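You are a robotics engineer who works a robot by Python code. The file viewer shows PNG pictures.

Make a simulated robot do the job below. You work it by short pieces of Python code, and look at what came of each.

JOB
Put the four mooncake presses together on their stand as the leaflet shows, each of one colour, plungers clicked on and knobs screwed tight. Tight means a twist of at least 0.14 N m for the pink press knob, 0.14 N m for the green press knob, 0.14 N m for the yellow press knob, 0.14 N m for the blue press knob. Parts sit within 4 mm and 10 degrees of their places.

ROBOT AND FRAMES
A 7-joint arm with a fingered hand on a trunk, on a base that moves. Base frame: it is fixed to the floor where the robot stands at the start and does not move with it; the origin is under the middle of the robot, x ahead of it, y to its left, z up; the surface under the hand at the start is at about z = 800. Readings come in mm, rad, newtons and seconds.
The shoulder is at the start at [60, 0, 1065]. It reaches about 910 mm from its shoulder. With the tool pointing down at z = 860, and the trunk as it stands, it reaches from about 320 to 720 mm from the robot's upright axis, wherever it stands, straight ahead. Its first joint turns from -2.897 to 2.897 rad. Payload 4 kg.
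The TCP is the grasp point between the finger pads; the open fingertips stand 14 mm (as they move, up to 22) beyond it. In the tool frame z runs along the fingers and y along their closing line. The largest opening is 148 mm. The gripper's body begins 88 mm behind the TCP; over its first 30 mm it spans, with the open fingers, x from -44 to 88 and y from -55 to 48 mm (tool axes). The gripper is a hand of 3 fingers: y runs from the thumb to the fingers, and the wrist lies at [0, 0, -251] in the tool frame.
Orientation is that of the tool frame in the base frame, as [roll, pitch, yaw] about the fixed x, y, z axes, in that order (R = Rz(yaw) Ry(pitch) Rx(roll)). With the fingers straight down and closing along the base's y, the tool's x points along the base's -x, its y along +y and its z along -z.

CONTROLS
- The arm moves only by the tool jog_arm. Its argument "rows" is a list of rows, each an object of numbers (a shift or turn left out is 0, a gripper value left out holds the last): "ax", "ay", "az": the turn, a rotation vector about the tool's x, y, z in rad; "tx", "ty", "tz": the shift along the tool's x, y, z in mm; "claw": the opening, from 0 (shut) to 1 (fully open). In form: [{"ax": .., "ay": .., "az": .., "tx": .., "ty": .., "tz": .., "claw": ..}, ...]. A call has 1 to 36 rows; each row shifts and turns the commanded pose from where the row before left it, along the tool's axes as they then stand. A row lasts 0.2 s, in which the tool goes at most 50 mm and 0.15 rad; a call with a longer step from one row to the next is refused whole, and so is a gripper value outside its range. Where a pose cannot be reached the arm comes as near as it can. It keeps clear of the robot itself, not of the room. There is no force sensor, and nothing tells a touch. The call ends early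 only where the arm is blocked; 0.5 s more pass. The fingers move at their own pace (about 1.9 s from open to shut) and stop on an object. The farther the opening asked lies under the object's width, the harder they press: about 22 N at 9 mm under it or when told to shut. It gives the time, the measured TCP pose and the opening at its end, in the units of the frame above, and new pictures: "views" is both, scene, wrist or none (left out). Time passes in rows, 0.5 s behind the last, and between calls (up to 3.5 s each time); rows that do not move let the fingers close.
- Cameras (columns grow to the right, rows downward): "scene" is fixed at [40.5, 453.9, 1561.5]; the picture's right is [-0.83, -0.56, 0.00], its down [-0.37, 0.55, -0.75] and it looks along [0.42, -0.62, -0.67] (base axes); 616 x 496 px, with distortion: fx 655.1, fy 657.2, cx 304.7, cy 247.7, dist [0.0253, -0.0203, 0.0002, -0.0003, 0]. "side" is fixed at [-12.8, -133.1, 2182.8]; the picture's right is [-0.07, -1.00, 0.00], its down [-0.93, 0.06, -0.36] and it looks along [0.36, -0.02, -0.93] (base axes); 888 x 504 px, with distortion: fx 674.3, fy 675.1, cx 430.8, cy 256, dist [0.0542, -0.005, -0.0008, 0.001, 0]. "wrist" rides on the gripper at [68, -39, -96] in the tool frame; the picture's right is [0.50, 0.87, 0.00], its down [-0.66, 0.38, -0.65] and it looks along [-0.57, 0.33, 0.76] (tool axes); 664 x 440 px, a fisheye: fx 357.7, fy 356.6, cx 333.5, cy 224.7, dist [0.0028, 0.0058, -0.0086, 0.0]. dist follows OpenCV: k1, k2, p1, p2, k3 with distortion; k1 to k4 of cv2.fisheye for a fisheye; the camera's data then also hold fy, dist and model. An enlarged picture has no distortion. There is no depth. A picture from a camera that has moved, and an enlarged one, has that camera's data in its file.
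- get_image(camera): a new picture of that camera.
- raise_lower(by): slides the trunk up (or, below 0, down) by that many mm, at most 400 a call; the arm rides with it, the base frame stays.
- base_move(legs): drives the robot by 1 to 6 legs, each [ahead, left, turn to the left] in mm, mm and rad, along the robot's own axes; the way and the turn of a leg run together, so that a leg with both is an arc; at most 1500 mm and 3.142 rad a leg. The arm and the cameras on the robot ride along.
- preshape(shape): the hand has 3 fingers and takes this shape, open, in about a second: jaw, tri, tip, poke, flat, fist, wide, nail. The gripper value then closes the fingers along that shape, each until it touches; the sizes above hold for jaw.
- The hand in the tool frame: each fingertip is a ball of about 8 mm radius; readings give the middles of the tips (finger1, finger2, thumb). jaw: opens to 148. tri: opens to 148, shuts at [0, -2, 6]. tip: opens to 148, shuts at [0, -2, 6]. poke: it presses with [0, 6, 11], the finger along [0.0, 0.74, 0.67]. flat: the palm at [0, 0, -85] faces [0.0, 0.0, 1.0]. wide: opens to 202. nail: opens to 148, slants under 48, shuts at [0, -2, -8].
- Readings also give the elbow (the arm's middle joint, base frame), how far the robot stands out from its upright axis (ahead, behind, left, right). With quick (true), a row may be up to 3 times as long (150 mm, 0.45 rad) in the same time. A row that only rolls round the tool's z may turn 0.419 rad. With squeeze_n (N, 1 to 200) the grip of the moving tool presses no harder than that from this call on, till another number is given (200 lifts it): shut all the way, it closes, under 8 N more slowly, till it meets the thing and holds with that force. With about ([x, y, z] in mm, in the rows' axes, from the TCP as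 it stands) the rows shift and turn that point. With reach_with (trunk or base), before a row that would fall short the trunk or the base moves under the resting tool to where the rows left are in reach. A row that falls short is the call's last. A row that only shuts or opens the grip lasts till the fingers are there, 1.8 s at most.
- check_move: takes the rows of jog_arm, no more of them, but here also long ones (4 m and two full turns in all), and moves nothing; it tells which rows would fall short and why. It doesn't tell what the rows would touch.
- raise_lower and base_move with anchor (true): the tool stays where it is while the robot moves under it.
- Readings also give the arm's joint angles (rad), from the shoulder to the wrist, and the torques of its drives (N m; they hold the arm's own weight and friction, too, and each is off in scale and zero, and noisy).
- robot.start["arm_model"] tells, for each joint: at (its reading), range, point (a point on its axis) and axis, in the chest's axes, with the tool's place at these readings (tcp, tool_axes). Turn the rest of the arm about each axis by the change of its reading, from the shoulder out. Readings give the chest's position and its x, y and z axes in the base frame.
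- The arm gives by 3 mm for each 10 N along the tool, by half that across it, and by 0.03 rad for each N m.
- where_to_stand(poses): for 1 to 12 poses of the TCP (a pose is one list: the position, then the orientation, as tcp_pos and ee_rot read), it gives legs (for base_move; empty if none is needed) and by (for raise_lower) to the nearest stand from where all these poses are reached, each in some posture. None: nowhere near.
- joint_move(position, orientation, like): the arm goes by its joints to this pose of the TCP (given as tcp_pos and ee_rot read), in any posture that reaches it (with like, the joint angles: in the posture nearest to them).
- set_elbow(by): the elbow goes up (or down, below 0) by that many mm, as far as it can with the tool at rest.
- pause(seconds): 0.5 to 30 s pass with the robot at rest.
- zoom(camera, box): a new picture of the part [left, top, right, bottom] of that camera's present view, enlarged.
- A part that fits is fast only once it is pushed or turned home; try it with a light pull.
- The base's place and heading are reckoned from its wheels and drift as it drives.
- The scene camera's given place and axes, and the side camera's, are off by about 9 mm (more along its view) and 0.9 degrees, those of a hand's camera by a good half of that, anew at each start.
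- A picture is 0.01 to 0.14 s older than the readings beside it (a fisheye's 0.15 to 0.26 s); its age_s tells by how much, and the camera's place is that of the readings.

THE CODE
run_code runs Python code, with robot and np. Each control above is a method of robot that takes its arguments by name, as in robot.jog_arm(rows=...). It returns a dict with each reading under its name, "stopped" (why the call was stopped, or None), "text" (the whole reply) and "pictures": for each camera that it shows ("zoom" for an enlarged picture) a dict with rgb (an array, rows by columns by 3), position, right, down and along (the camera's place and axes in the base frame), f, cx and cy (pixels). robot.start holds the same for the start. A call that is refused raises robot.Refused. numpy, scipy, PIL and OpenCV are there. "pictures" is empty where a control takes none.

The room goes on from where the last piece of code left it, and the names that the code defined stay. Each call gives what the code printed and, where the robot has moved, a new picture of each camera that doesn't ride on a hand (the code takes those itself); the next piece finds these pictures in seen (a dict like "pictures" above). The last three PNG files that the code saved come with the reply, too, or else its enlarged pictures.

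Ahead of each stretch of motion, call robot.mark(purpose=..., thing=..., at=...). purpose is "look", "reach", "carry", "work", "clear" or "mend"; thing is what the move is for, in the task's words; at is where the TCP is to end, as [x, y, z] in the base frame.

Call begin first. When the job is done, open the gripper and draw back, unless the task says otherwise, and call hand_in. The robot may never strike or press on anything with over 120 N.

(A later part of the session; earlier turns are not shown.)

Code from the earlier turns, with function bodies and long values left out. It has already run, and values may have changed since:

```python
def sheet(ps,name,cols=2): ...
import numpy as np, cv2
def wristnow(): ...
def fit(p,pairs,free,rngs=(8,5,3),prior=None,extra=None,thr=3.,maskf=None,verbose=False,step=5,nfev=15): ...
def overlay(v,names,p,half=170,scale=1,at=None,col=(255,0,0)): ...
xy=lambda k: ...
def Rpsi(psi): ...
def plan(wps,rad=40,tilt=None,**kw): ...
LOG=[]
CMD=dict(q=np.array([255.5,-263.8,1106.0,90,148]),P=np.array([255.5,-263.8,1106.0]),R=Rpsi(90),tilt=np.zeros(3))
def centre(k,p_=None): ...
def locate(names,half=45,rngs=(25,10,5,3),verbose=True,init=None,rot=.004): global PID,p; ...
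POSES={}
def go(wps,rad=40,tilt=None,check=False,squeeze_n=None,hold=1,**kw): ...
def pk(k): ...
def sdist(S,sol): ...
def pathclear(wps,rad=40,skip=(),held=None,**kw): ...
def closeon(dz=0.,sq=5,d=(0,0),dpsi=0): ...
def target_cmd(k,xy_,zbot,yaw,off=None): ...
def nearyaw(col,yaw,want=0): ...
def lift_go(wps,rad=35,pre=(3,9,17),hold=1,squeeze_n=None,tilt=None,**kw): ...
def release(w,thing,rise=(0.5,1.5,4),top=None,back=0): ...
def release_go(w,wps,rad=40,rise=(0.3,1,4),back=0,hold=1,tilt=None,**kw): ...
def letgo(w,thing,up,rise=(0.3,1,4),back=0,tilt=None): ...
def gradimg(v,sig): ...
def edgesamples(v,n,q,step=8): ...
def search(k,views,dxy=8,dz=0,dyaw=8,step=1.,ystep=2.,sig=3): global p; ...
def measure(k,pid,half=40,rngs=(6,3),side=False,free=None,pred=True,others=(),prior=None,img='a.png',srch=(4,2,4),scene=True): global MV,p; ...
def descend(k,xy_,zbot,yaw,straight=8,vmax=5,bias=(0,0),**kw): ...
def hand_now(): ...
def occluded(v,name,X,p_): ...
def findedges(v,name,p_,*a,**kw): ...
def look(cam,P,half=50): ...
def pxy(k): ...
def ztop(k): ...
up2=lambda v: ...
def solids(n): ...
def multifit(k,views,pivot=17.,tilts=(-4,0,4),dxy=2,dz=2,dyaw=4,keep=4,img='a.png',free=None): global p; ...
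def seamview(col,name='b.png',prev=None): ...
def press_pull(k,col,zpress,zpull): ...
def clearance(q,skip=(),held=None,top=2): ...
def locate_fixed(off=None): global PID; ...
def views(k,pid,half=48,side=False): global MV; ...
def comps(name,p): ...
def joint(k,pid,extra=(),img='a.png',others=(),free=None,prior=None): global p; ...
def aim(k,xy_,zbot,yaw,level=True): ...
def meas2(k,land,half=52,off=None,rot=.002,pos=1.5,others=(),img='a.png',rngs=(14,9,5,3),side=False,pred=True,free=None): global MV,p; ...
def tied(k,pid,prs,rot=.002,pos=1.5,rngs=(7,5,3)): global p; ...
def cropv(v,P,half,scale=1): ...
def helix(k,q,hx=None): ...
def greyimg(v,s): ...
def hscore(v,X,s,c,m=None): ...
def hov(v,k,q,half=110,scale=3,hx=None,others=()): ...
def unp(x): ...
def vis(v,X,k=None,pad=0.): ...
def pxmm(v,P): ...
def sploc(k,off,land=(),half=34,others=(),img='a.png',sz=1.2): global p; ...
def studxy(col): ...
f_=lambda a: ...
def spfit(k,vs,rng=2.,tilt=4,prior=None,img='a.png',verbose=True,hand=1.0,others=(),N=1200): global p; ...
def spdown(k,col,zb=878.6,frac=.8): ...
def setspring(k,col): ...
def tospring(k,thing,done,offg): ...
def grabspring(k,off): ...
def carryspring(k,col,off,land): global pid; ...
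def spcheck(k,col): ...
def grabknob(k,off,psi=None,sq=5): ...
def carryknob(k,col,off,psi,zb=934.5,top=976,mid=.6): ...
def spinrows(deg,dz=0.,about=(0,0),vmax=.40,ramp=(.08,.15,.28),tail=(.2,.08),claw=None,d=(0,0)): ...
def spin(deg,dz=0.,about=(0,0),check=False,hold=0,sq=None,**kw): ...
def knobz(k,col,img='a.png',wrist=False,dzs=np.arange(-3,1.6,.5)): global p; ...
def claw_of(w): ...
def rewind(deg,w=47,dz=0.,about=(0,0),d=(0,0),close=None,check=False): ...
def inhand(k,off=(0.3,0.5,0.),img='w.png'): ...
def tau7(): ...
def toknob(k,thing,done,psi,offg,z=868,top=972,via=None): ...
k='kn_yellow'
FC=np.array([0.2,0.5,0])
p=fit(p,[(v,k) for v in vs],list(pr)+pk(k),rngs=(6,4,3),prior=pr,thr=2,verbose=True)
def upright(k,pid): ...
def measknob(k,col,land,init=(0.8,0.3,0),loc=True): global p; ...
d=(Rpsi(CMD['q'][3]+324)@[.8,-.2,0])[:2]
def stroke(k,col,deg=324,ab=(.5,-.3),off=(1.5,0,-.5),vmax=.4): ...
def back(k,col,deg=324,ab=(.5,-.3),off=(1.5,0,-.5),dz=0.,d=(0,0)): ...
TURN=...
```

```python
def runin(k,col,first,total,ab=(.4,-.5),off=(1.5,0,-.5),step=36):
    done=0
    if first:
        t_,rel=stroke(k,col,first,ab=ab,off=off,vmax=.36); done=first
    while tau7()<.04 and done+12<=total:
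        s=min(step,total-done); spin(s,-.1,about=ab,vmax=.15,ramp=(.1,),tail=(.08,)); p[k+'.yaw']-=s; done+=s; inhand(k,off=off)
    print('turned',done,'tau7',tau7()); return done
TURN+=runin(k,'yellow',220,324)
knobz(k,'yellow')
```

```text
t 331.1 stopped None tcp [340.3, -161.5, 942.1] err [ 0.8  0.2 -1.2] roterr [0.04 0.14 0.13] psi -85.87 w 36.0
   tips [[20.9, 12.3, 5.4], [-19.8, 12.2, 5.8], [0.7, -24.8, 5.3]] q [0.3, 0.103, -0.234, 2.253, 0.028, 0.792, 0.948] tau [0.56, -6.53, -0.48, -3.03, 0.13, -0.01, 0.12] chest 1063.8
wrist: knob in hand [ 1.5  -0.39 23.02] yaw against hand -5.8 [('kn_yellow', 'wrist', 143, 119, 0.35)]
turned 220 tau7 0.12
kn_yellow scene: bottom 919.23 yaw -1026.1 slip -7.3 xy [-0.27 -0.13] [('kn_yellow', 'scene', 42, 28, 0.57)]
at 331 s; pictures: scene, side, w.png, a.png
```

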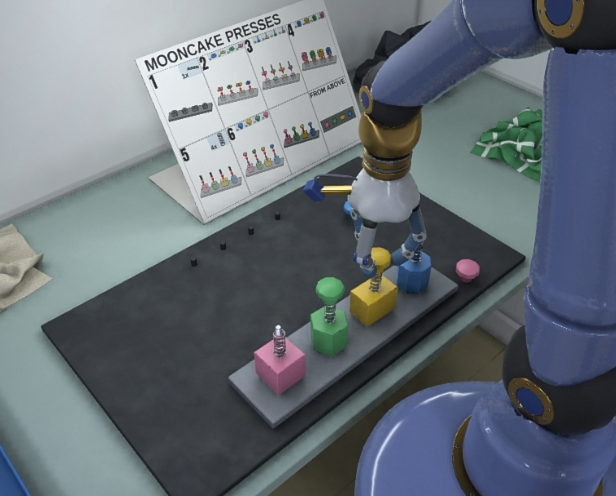

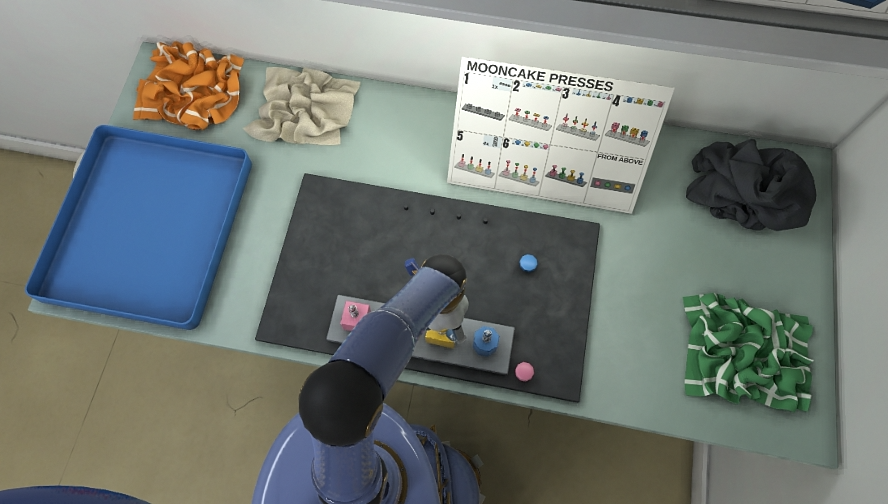

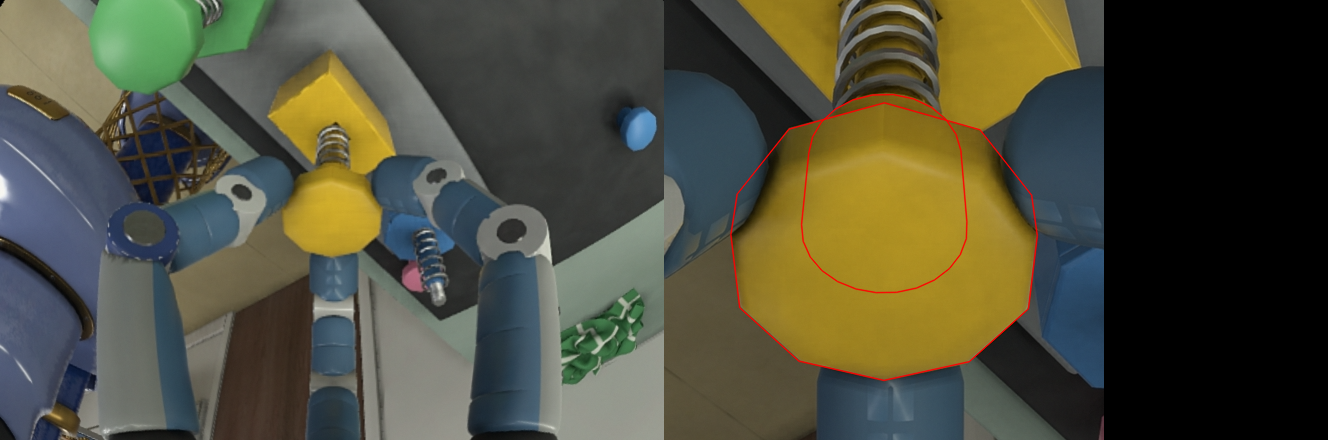

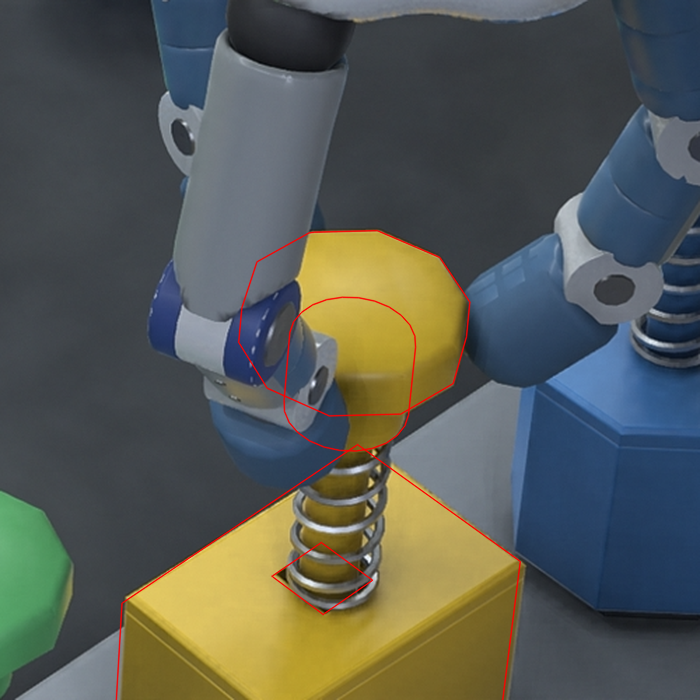

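```python
def lasttwist(k,col,ab=(.4,-.4),off=(1.5,0,-.5),sq=6.5,deg=12):
    spin(deg,0,about=ab,vmax=.06,ramp=(.03,),tail=(.03,),sq=sq); inhand(k,off=off); knobz(k,col); print('twist about',round(tau7()+.07,2),'N m')
lasttwist(k,'yellow')
```

```text
t 332.3 stopped None tcp [340.0, -160.8, 941.0] err [ 0.6  0.8 -2.3] roterr [ 0.17 -0.05 -0.25] psi -98.25 w 36.2
   tips [[20.5, 12.2, 5.2], [-20.6, 9.3, 4.9], [-0.2, -24.1, 5.2]] q [0.284, 0.101, -0.25, 2.257, 0.035, 0.791, 1.157] tau [0.56, -6.48, -0.48, -3.16, -0.02, -0.02, 0.0] chest 1063.8
wrist: knob in hand [ 1.45  0.3  22.49] yaw against hand -7.2 [('kn_yellow', 'wrist', 146, 135, 0.32)]
kn_yellow scene: bottom 919.21 yaw -1041.1 slip -15.0 xy [-0.36 -0.17] [('kn_yellow', 'scene', 58, 52, 0.53)]
twist about 0.07 N m
at 332 s; pictures: scene, side, w.png, a.png
```

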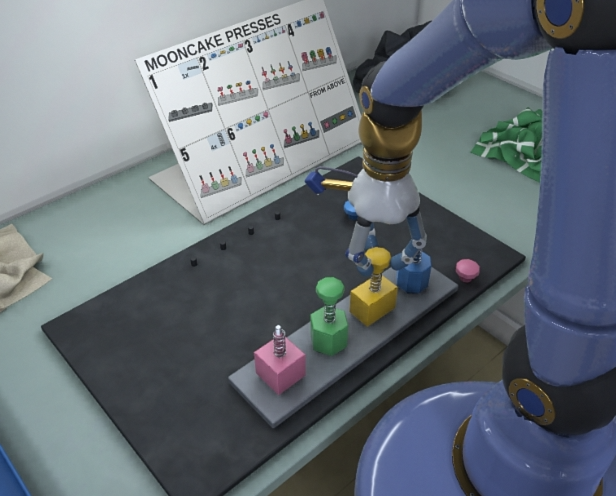

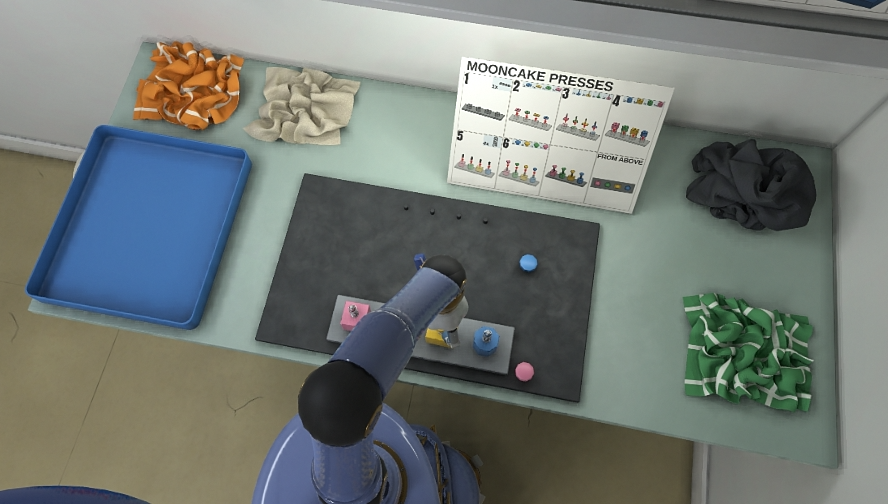

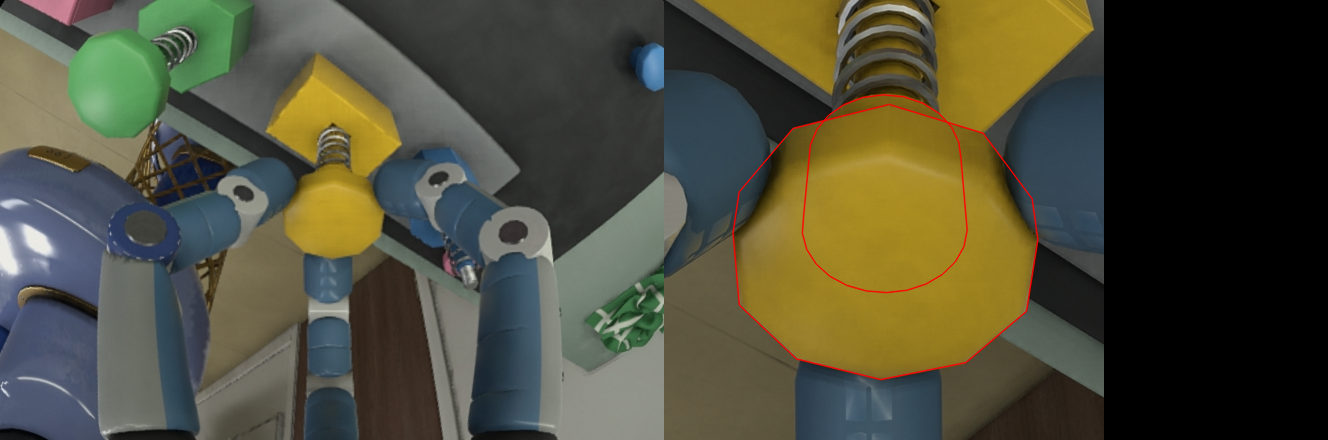

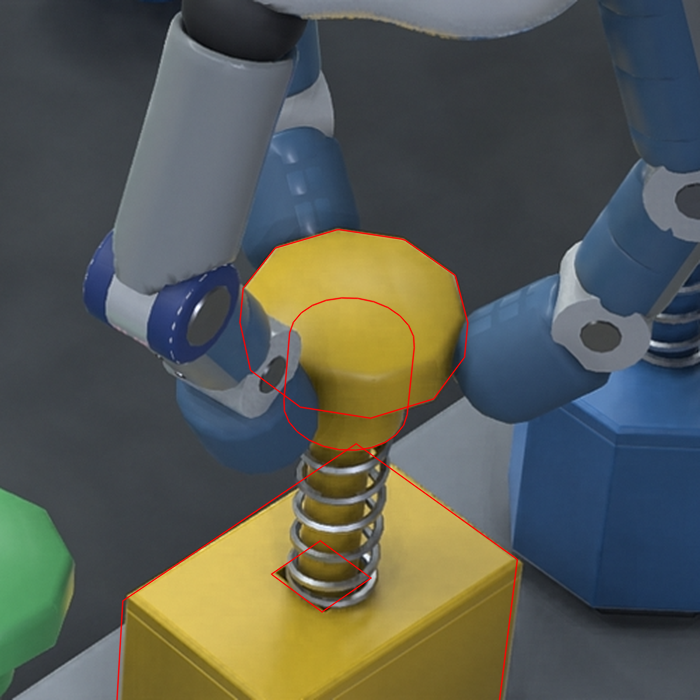

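```python
vs=[look('scene',np.r_[studxy('yellow'),905],38),look('wrist',np.r_[studxy('yellow'),895],50),look('side',np.r_[studxy('yellow'),880],60)]
sheet(vs,'a.png',3)
q=fit(p,[(look('scene',centre('body_yellow'),60),'body_yellow'),(vs[2],'body_yellow')],pk('body_yellow'),rngs=(8,5,3),verbose=True); print([round(float(q[x]),2) for x in pk('body_yellow')])
for c_,r_ in LOG[-6:]: print(r_['t'],r_['joint torques'],r_['fingertips'],r_['grip_width'])
```

```text
[('body_yellow', 'scene', 167, 130, 0.56), ('body_yellow', 'side', 52, 51, 0.35)]
[341.58, -160.35, 19.03, 0.56, -0.29, 74.38]
312.3 [0.39, -6.82, -0.47, -3.6, -0.04, -0.06, -0.02] [[21.4, 12.5, 6.2], [-20.2, 12.1, 5.9], [0.1, -24.7, 5.9]] 32.5
318.0 [0.5, -6.89, 0.02, -4.15, -0.12, -0.21, -0.01] [[21.0, 11.9, 5.0], [-21.5, 11.6, 5.3], [0.8, -26.0, 5.0]] 36.3
322.1 [1.04, -7.06, -0.7, -3.72, -0.07, 0.06, -0.07] [[21.0, 11.9, 5.0], [-22.0, 12.0, 6.6], [0.8, -26.0, 5.0]] 36.2
327.9 [0.66, -6.73, 0.11, -3.94, -0.05, -0.12, -0.07] [[21.0, 11.7, 5.3], [-22.0, 12.0, 6.6], [-0.6, -25.6, 6.4]] 34.6
331.1 [0.56, -6.53, -0.48, -3.03, 0.13, -0.01, 0.12] [[20.9, 12.3, 5.4], [-19.8, 12.2, 5.8], [0.7, -24.8, 5.3]] 36.0
332.3 [0.56, -6.48, -0.48, -3.16, -0.02, -0.02, 0.0] [[20.5, 12.2, 5.2], [-20.6, 9.3, 4.9], [-0.2, -24.1, 5.2]] 36.2
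at 332 s; pictures: none, as the robot has not moved
```

```python
import os
print(os.getcwd(),[None if v is None else np.asarray(v['rgb']).shape for v in vs])
sheet(vs,'close1.png',3)
```

```text
/workdir/runs/start0 [(500, 616, 3), (664, 664, 3), (505, 888, 3)]
at 332 s; pictures: none, as the robot has not moved
```

View /workdir/runs/start0/close1.png

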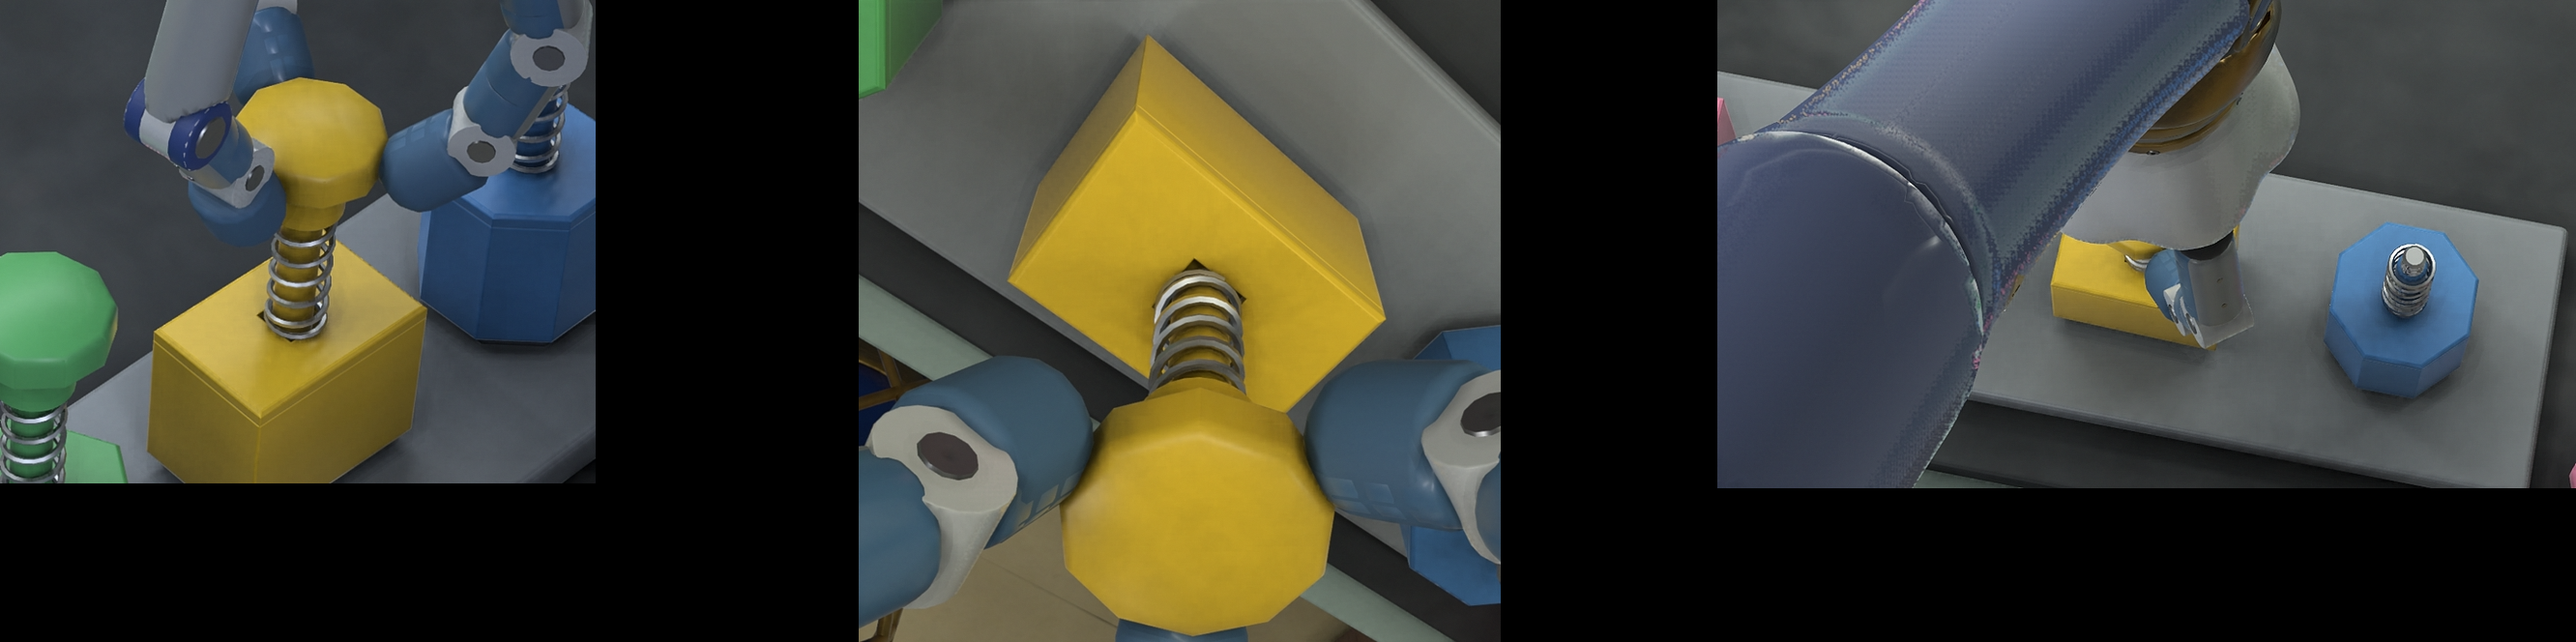

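```python
for i in range(4):
    spin(20,-.07,about=(.4,-.4),vmax=.1,ramp=(.06,),tail=(.05,)); p[k+'.yaw']-=20; inhand(k,off=(1.5,0,-.5))
    if tau7()>.08: break
knobz(k,'yellow')
```

```text
t 333.7 stopped None tcp [340.4, -160.6, 941.3] err [ 1.1  0.8 -2. ] roterr [ 0.2  -0.29 -0.02] psi -118.02 w 35.7
   tips [[21.6, 11.7, 5.9], [-19.8, 11.4, 5.1], [-0.2, -24.1, 5.2]] q [0.258, 0.101, -0.278, 2.257, 0.04, 0.791, 1.499] tau [0.52, -6.94, -0.88, -3.86, -0.05, -0.18, -0.01] chest 1063.8
wrist: knob in hand [ 2.22  0.34 22.85] yaw against hand -4.0 [('kn_yellow', 'wrist', 143, 111, 0.4)]
t 334.9 stopped None tcp [340.4, -161.1, 941.5] err [ 1.1  0.1 -1.7] roterr [ 0.15 -0.05 -0.01] psi -138.01 w 36.0
   tips [[21.6, 11.7, 5.9], [-19.8, 11.4, 5.1], [-0.2, -24.1, 5.2]] q [0.23, 0.105, -0.305, 2.253, 0.04, 0.794, 1.845] tau [0.5, -6.78, -0.94, -3.89, -0.09, -0.12, -0.09] chest 1063.8
wrist: knob in hand [ 2.27  0.44 22.74] yaw against hand -3.1 [('kn_yellow', 'wrist', 144, 124, 0.36)]
t 336.2 stopped None tcp [339.9, -160.4, 941.5] err [ 0.6  0.6 -1.6] roterr [-0.    0.31 -0.07] psi -158.07 w 35.4
   tips [[21.6, 11.7, 5.9], [-19.8, 11.4, 5.1], [-0.2, -24.1, 5.2]] q [0.201, 0.103, -0.333, 2.255, 0.04, 0.794, 2.199] tau [0.76, -6.89, -0.79, -3.46, -0.26, 0.06, 0.03] chest 1063.8
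wrist: knob in hand [ 2.09  0.38 23.04] yaw against hand -2.7 [('kn_yellow', 'wrist', 145, 126, 0.31)]
t 337.6 stopped None tcp [341.1, -161.6, 943.2] err [ 1.7 -0.7  0.1] roterr [ 0.16 -0.23 -0.12] psi -178.12 w 35.4
   tips [[21.1, 12.9, 5.7], [-19.8, 11.4, 5.1], [-0.2, -24.1, 5.2]] q [0.176, 0.103, -0.363, 2.257, 0.054, 0.791, 2.534] tau [0.53, -6.7, -0.72, -3.64, 0.0, -0.05, 0.0] chest 1063.8
wrist: knob in hand [ 1.92  0.73 22.99] yaw against hand -3.5 [('kn_yellow', 'wrist', 143, 121, 0.39)]
kn_yellow scene: bottom 918.98 yaw -1118.1 slip 3.0 xy [-0.68 -0.33] [('kn_yellow', 'scene', 30, 28, 0.15)]
at 338 s; pictures: scene, side, w.png, a.png
```

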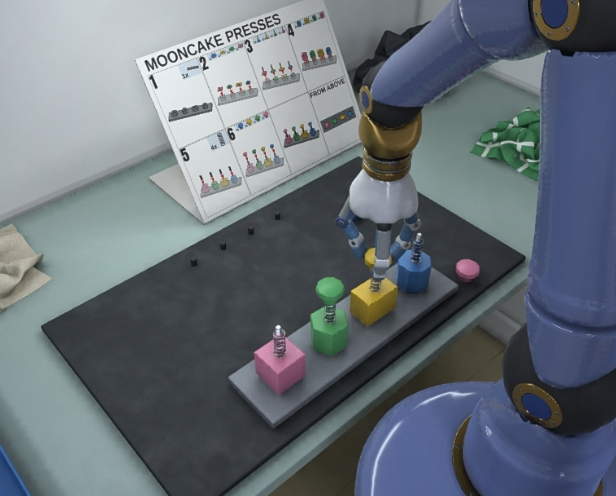

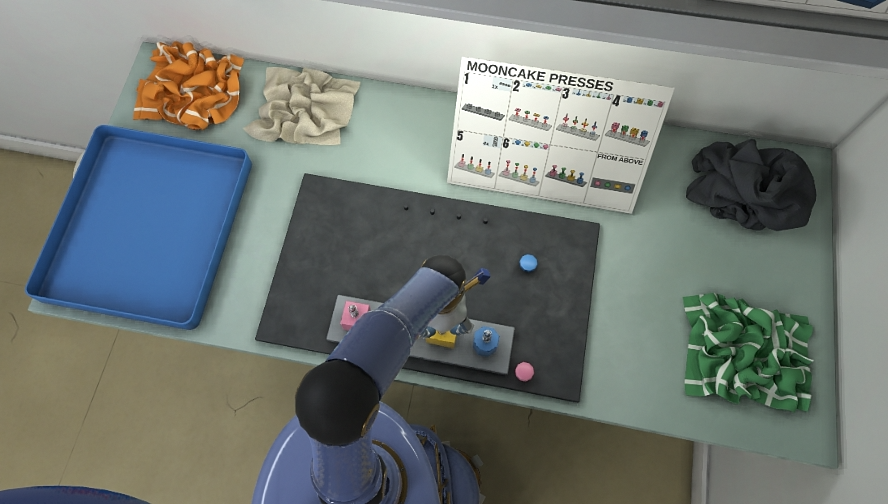

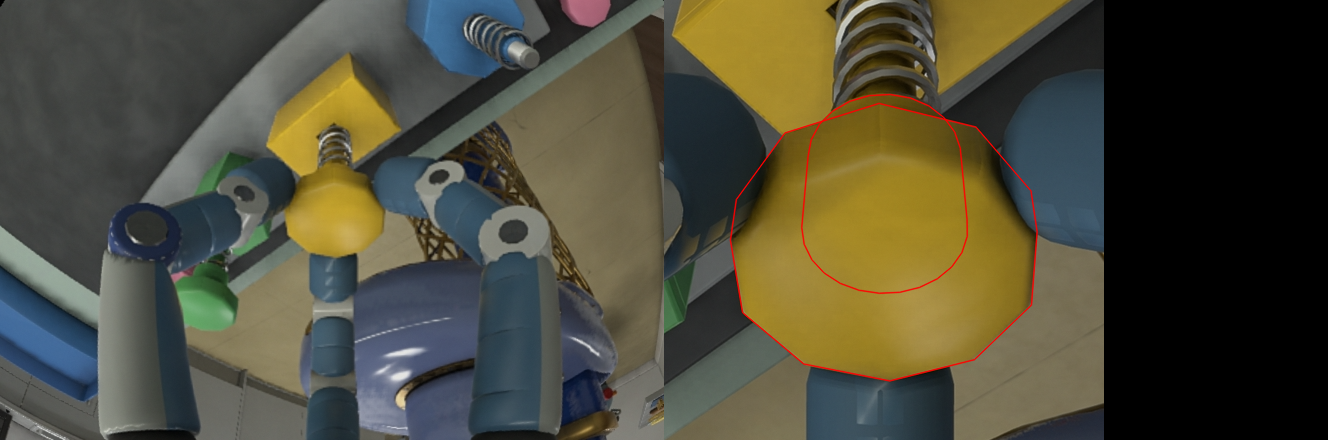

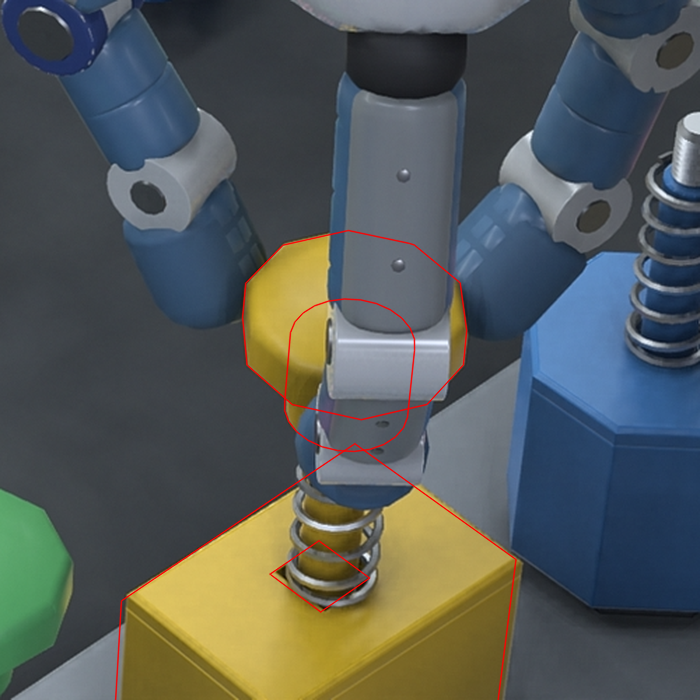

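```python
r=rewind(276,about=(.6,-.2))
knobz(k,'yellow')
pid=locate(['body_yellow','kn_green'],half=45,rot=.002,init=[1.5,0.5,0])
vs=views(k,pid,40,side=True); vb=look('scene',centre('body_yellow'),50)
pr={'dp%d_%d'%(pid,i):((0. if i<3 else p['dp%d_%d'%(pid,i)]),.002 if i<3 else 1.5) for i in range(6)}
p['body_yellow.yaw']=74.4
q=fit(p,POSES[pid]['prs']+[(v,k) for v in vs]+[(vb,'body_yellow')],list(pr)+pk(k)+xy('body_yellow'),rngs=(9,5,3),prior={**pr,k+'.rx':(0,.3),k+'.ry':(0,.3)},thr=2,verbose=True)
print([round(float(q[x]),2) for x in pk(k)],'bottom',round(q['zmat']+q[k+'.dz'],2),[round(float(q[x]),2) for x in pk('body_yellow')])
v1=look('scene',np.r_[studxy('yellow'),905],30); v2=look('scene',np.r_[studxy('green'),905],30)
sheet([cropv(v1,np.r_[studxy('yellow'),908],210,2)[0],cropv(v2,np.r_[studxy('green'),908],210,2)[0]],'b.png',2)
```

```text
t 341.8 stopped None tcp [341.5, -161.2, 942.1] err [ 1.3 -0.  -1. ] roterr [-0.09  0.06 -0.  ] psi 98.0 w 48.1
   tips [[27.2, 15.0, 5.4], [-27.6, 15.2, 5.9], [-0.2, -31.2, 5.5]] q [0.494, 0.101, -0.024, 2.251, -0.003, 0.792, -2.225] tau [0.21, -6.89, -0.02, -4.11, -0.12, -0.14, -0.03] chest 1063.8
kn_yellow scene: bottom 919.51 yaw -1117.2 slip 1.0 xy [0.01 0.  ] [('kn_yellow', 'scene', 84, 81, 0.27)]
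[('body_yellow', 'wrist', 221, 196, 0.43), ('kn_green', 'wrist', 141, 109, 0.58)]
pid 130 true [ 344.73 -161.42  941.03] true-read [ 3.23 -0.22 -1.07] true-cmd [ 4.5  -0.24 -2.03] rot true-cmd [ 0.43  0.84 -0.24]
[('body_yellow', 'wrist', 232, 206, 0.17), ('kn_green', 'wrist', 140, 109, 0.44), ('kn_yellow', 'wrist', 123, 99, 0.28), ('kn_yellow', 'scene', 84, 74, 0.22), ('kn_yellow', 'side', 11, 11, 0.39), ('body_yellow', 'scene', 164, 99, 0.65)]
[341.61, -161.7, 105.3, -0.3, -0.27, -1117.48] bottom 919.05 [341.25, -160.95, 18.9, 0.0, 0.0, 74.44]
at 342 s; pictures: scene, side, a.png, b.png
```

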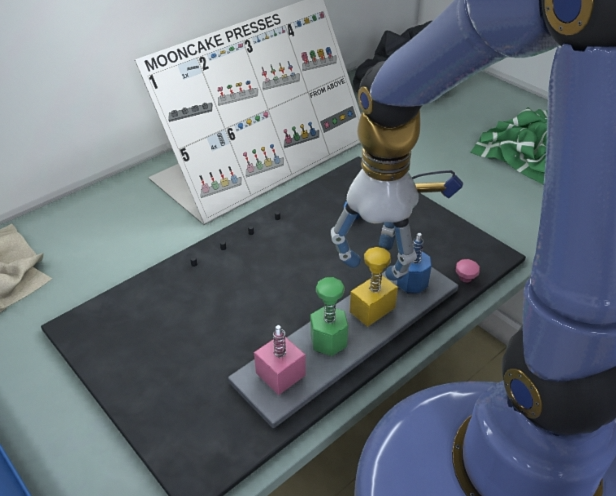

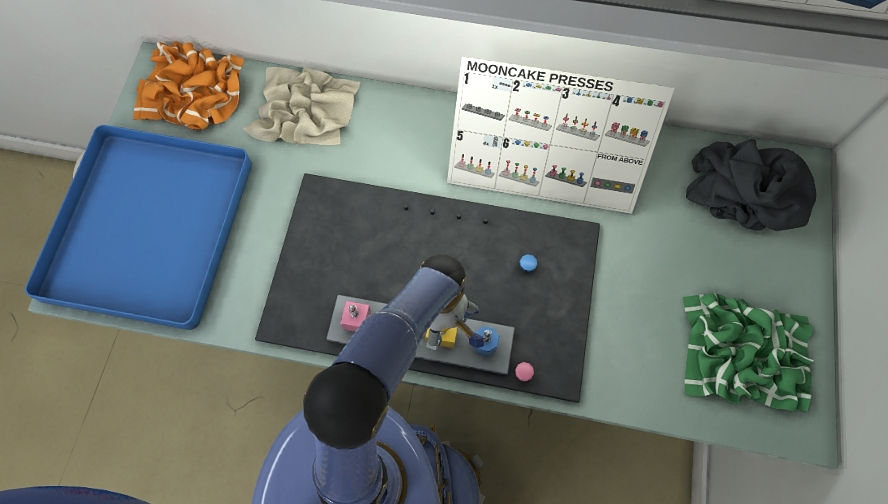

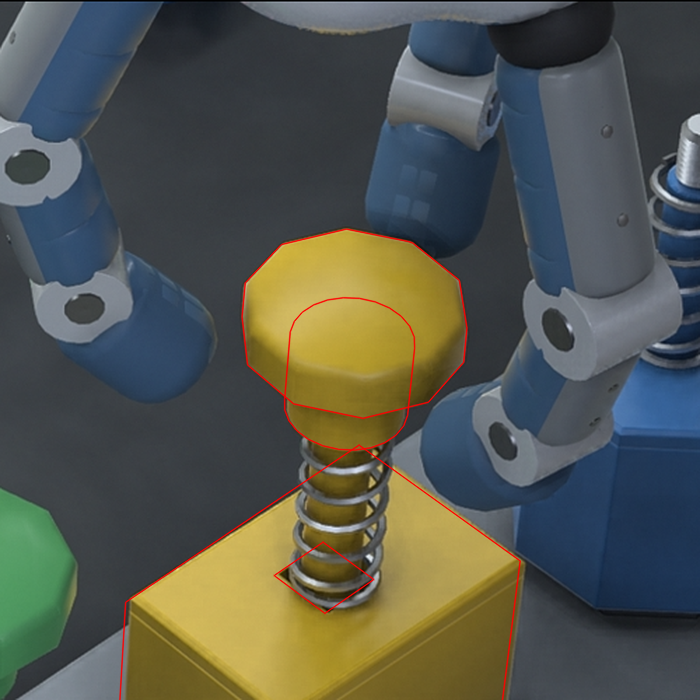

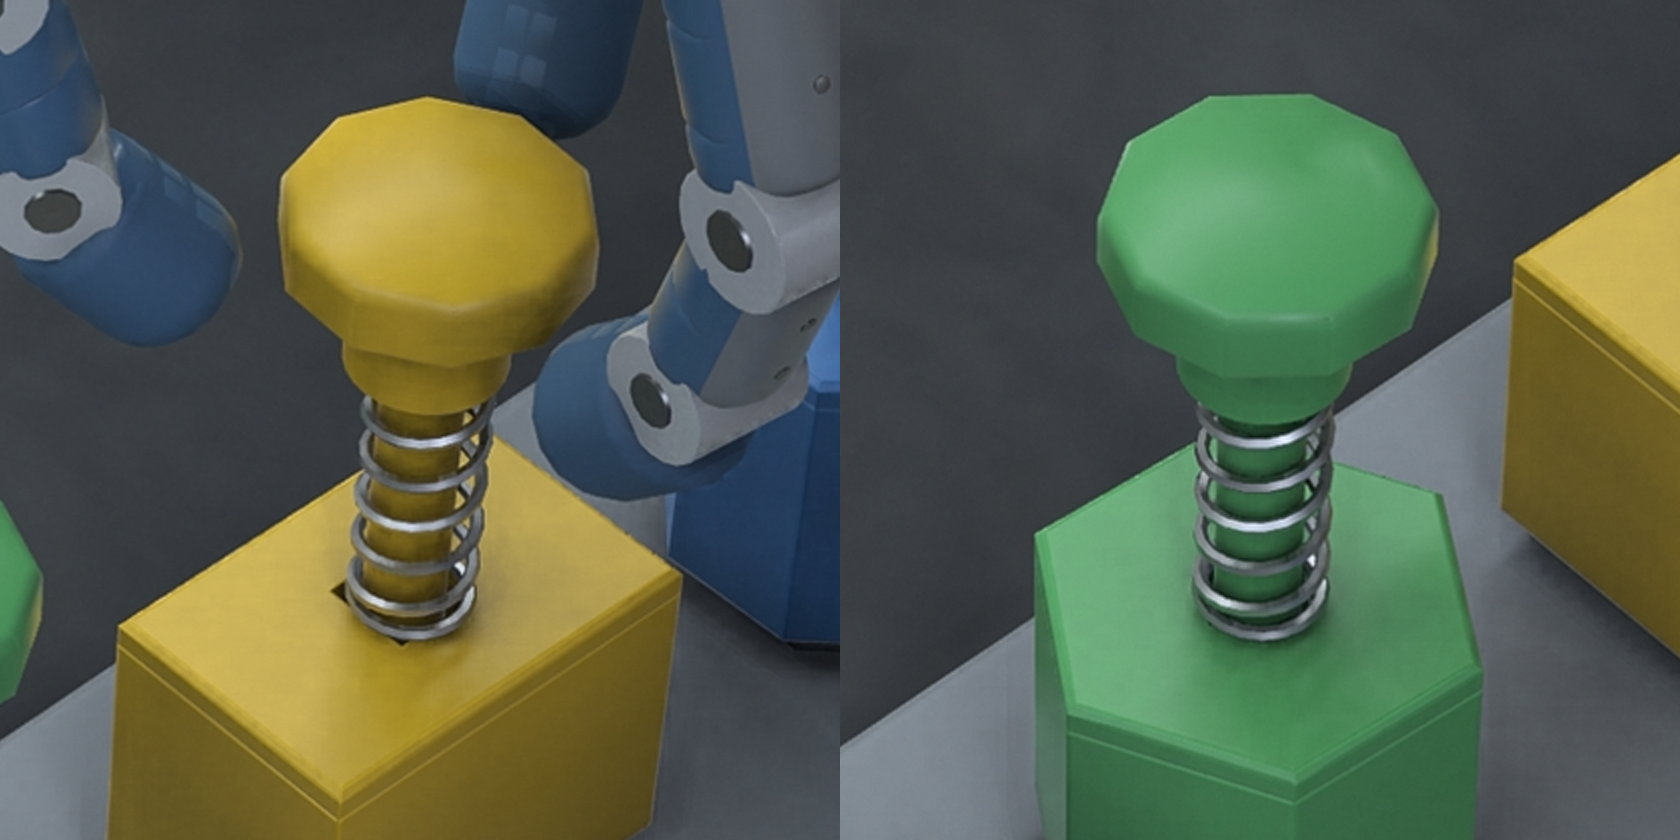

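```python
r=closeon(0,5); inhand(k,off=(1.5,0,-.5))
for i in range(4):
    spin(30,-.1,about=(.6,-.2),vmax=.13,ramp=(.08,),tail=(.06,)); p[k+'.yaw']-=30; inhand(k,off=(1.5,0,-.5))
    if tau7()>.07: break
knobz(k,'yellow')
```

```text
t 343.3 stopped None tcp [341.5, -161.1, 942.0] err [ 1.3  0.1 -1.1] roterr [-0.16  0.11 -0.29] psi 97.71 w 35.5
   tips [[21.0, 11.9, 5.4], [-20.8, 11.6, 4.4], [-0.5, -25.3, 4.2]] q [0.494, 0.101, -0.024, 2.253, -0.003, 0.792, -2.222] tau [0.7, -7.15, -0.16, -4.28, -0.07, -0.16, -0.07] chest 1063.8
wrist: knob in hand [ 1.11 -0.47 22.41] yaw against hand 9.1 [('kn_yellow', 'wrist', 140, 111, 0.35)]
t 344.7 stopped None tcp [340.4, -161.5, 942.3] err [ 0.1 -0.  -0.7] roterr [ 0.04 -0.2  -0.09] psi 67.91 w 35.2
   tips [[21.0, 11.9, 5.4], [-21.7, 12.8, 6.2], [-0.5, -25.3, 4.2]] q [0.461, 0.098, -0.065, 2.257, 0.007, 0.787, -1.714] tau [0.85, -7.09, -0.96, -3.54, -0.21, -0.01, -0.02] chest 1063.8
wrist: knob in hand [ 1.58 -0.58 22.13] yaw against hand 10.5 [('kn_yellow', 'wrist', 142, 102, 0.42)]
t 346.0 stopped None tcp [340.4, -161.7, 942.2] err [ 0.2  0.1 -0.7] roterr [0.26 0.02 0.06] psi 38.06 w 35.3
   tips [[21.0, 11.9, 5.4], [-20.9, 11.5, 5.2], [-0.5, -25.3, 4.2]] q [0.424, 0.103, -0.105, 2.251, 0.016, 0.794, -1.201] tau [1.04, -6.58, -0.47, -3.81, -0.13, 0.08, -0.08] chest 1063.8
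wrist: knob in hand [ 1.63 -0.79 21.86] yaw against hand 9.8 [('kn_yellow', 'wrist', 143, 96, 0.65)]
t 347.5 stopped None tcp [339.3, -162.3, 943.1] err [-0.6 -0.3  0.3] roterr [ 0.11  0.12 -0.25] psi 7.75 w 35.0
   tips [[21.8, 9.5, 6.1], [-19.3, 14.0, 5.8], [-0.5, -25.3, 4.2]] q [0.386, 0.101, -0.145, 2.251, 0.017, 0.794, -0.679] tau [1.01, -6.63, -1.08, -3.44, -0.27, 0.2, 0.26] chest 1063.8
wrist: knob in hand [ 0.9  -0.27 22.83] yaw against hand -1.8 [('kn_yellow', 'wrist', 141, 101, 0.53)]
kn_yellow scene: bottom 919.4 yaw -1217.7 slip -10.6 xy [-0.94 -0.45] [('kn_yellow', 'scene', 34, 29, 0.58)]
at 347 s; pictures: scene, side, w.png, a.png
```

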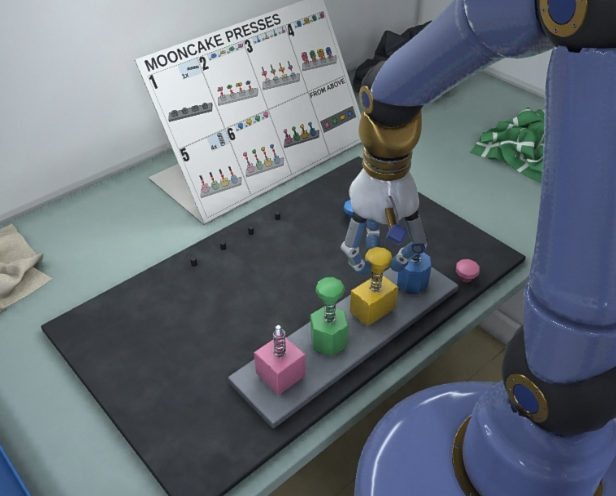

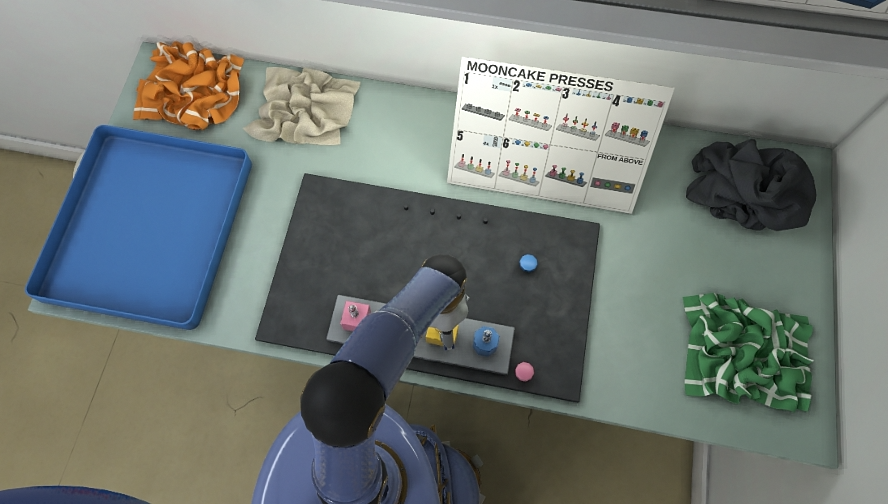

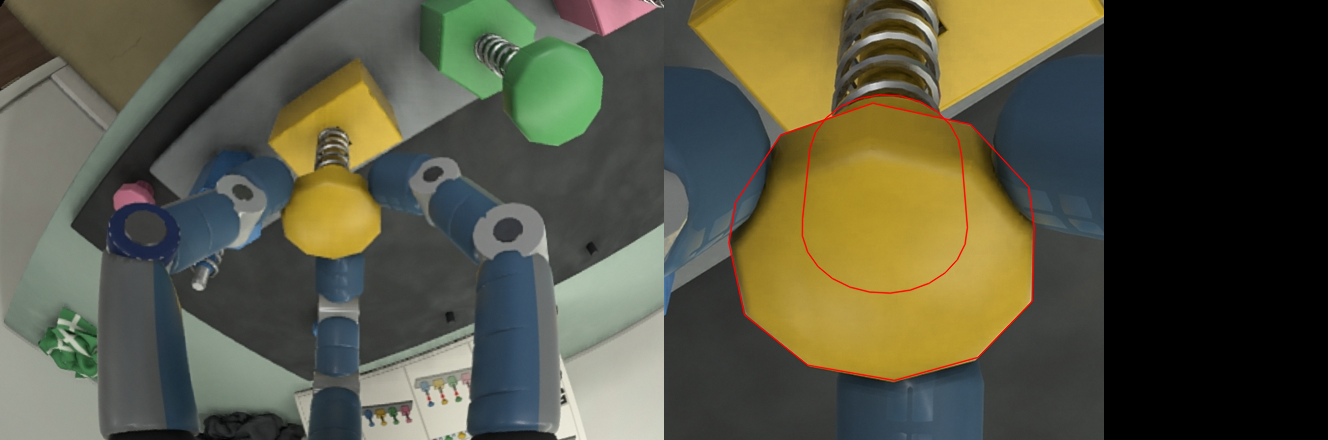

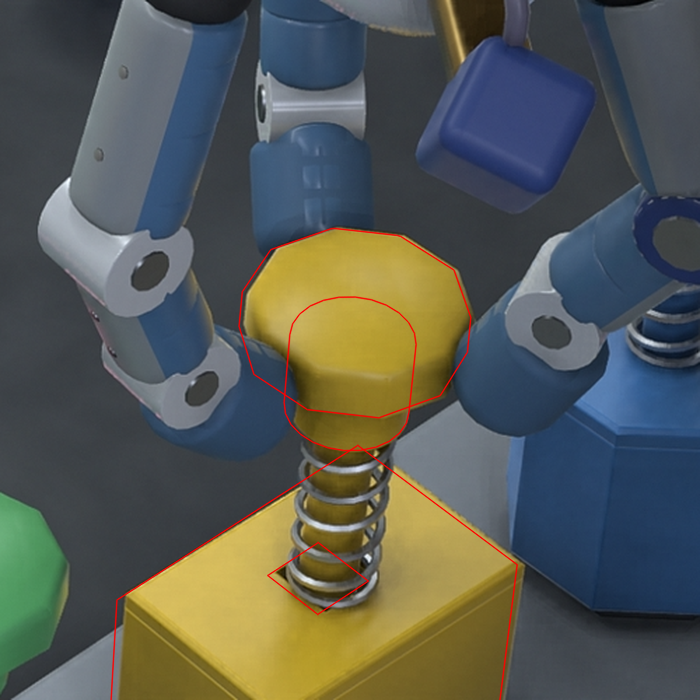

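```python
p[k+'.dz']=918.8-p['zmat']; knobz(k,'yellow',img=None)
lasttwist(k,'yellow',ab=(.5,-.2),sq=6.5,deg=14)
```

```text
kn_yellow scene: bottom 919.47 yaw -1217.7 slip 0.0 xy [-0.54 -0.26] [('kn_yellow', 'scene', 32, 20, 0.67)]
t 349.2 stopped None tcp [340.7, -161.7, 942.2] err [ 0.9  0.4 -0.6] roterr [0.2  0.1  0.22] psi -5.77 w 35.0
   tips [[20.2, 11.2, 5.2], [-18.7, 12.6, 5.5], [-0.2, -24.6, 6.3]] q [0.367, 0.105, -0.162, 2.25, 0.021, 0.796, -0.443] tau [1.64, -6.12, -1.2, -2.73, 0.02, 0.29, 0.29] chest 1063.8
wrist: knob in hand [ 1.21 -0.98 22.69] yaw against hand 11.7 [('kn_yellow', 'wrist', 123, 104, 0.51)]
kn_yellow scene: bottom 919.28 yaw -1217.7 slip -0.0 xy [-1.15 -0.56] [('kn_yellow', 'scene', 66, 60, 0.48)]
twist about 0.36 N m
at 349 s; pictures: scene, side, w.png, a.png
```

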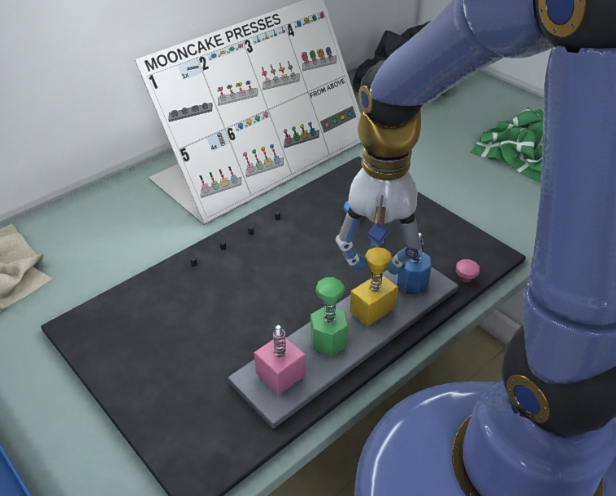

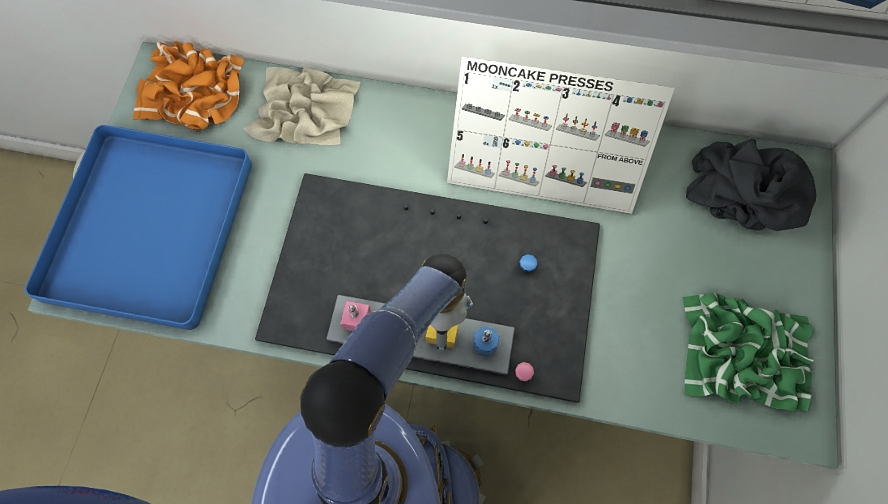

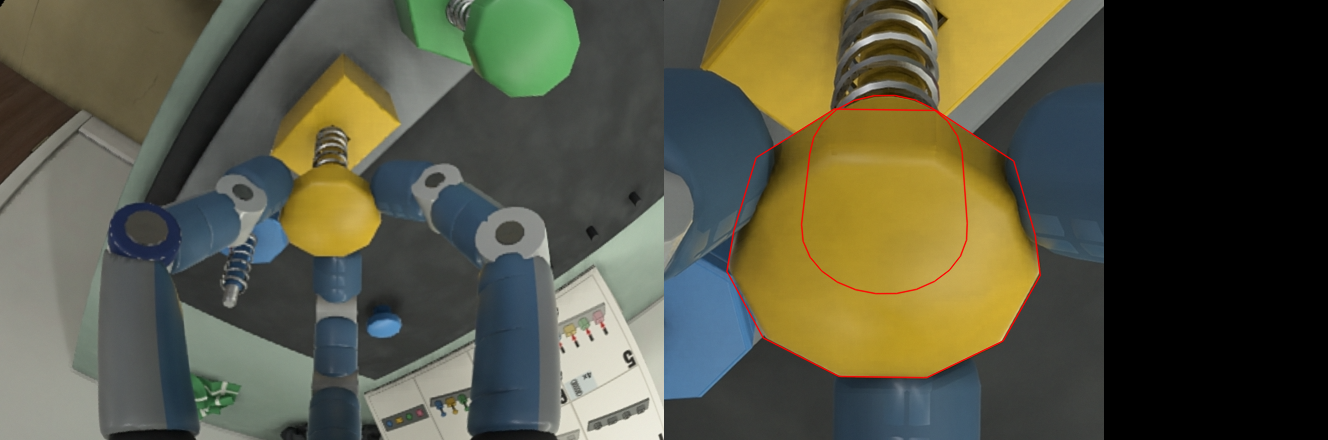

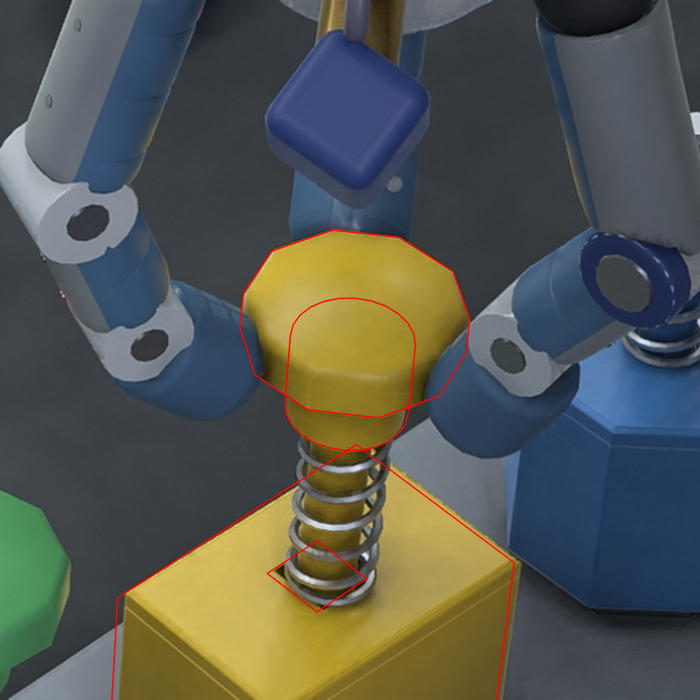

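```python
def toknob(k,thing,done,psi,offg,z=868,top=984,zmid=935,run=True,fr=.85,extra=()):
    gx,gy=pxy(k); c0=CMD['q'].copy(); offg=np.array(offg); g=np.array([gx,gy])-(Rpsi(psi)@FC)[:2]-offg[:2]; dps=psi-c0[3]
    wp=[(c0[0],c0[1],top,c0[3]+dps*.08)]+list(extra)+[(g[0],g[1],zmid,c0[3]+dps*fr,50),(g[0],g[1],z,psi)]
    CMD['q']=np.r_[c0[:2],958,c0[3],48]; pc=pathclear(wp,20); n=len(plan(wp,20,v0=18)); CMD['q']=c0; print(pc,n)
    if not run or pc[0][0]<6: return None
    letgo(48,done,958)
    robot.mark(purpose='reach',thing=thing,at=[gx,gy,837])
    return go(wp,rad=20,v0=18,tilt=(0,0,0))
p['kn_yellow.x'],p['kn_yellow.y']=studxy('yellow')
k='kn_blue'; OFF=np.array([1.5,0.5,-1.])
r=toknob(k,'blue press knob','yellow press knob',54.4,[1.8,0.6,-1])
if r:
    pid=locate([k],half=34,rot=.0015,init=[1.0,1.0,-0.5])
    sheet([wristnow(),overlay(POSES[pid]['prs'][0][0],[k],p,220)],'w.png',2)
```

```text
[(7.5, 'kn_yellow', [341.0, -162.0, 957.0]), (18.9, 'kn_blue', [490.0, -357.0, 867.0]), (26.7, 'plg_yellow', [341.0, -162.0, 957.0]), (28.9, 'kn_green', [341.0, -162.0, 957.0])] 11
t 351.4 stopped None tcp [339.9, -161.7, 957.5] err [ 0.1  0.4 -0.5] roterr [ 0.21  0.15 -0.12] psi -6.12 w 48.6
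   tips [[26.0, 16.5, 6.5], [-26.9, 15.8, 5.8], [0.0, -32.4, 5.6]] q [0.365, 0.072, -0.164, 2.232, 0.014, 0.845, -0.429] tau [0.62, -6.35, -0.26, -4.4, 0.0, -0.02, -0.06] chest 1063.8
t 354.2 stopped None tcp [488.6, -358.7, 866.2] err [ 0.2 -1.2 -1.8] roterr [-0.21  0.15 -0.13] psi 54.27 w 50.5
   tips [[27.8, 15.4, 6.5], [-27.8, 17.5, 5.8], [-0.8, -33.0, 6.1]] q [0.721, 0.813, 0.044, 1.353, -0.044, 0.976, -1.613] tau [0.45, -15.63, 0.08, -4.36, -0.05, -0.18, -0.02] chest 1063.5
[('kn_blue', 'wrist', 208, 194, 0.23)]
pid 136 true [ 489.5  -358.16  866.11] true-read [ 0.9   0.54 -0.09] true-cmd [ 1.06 -0.68 -1.89] rot true-cmd [-0.19  0.35 -0.22]
at 354 s; pictures: scene, side, w.png
```

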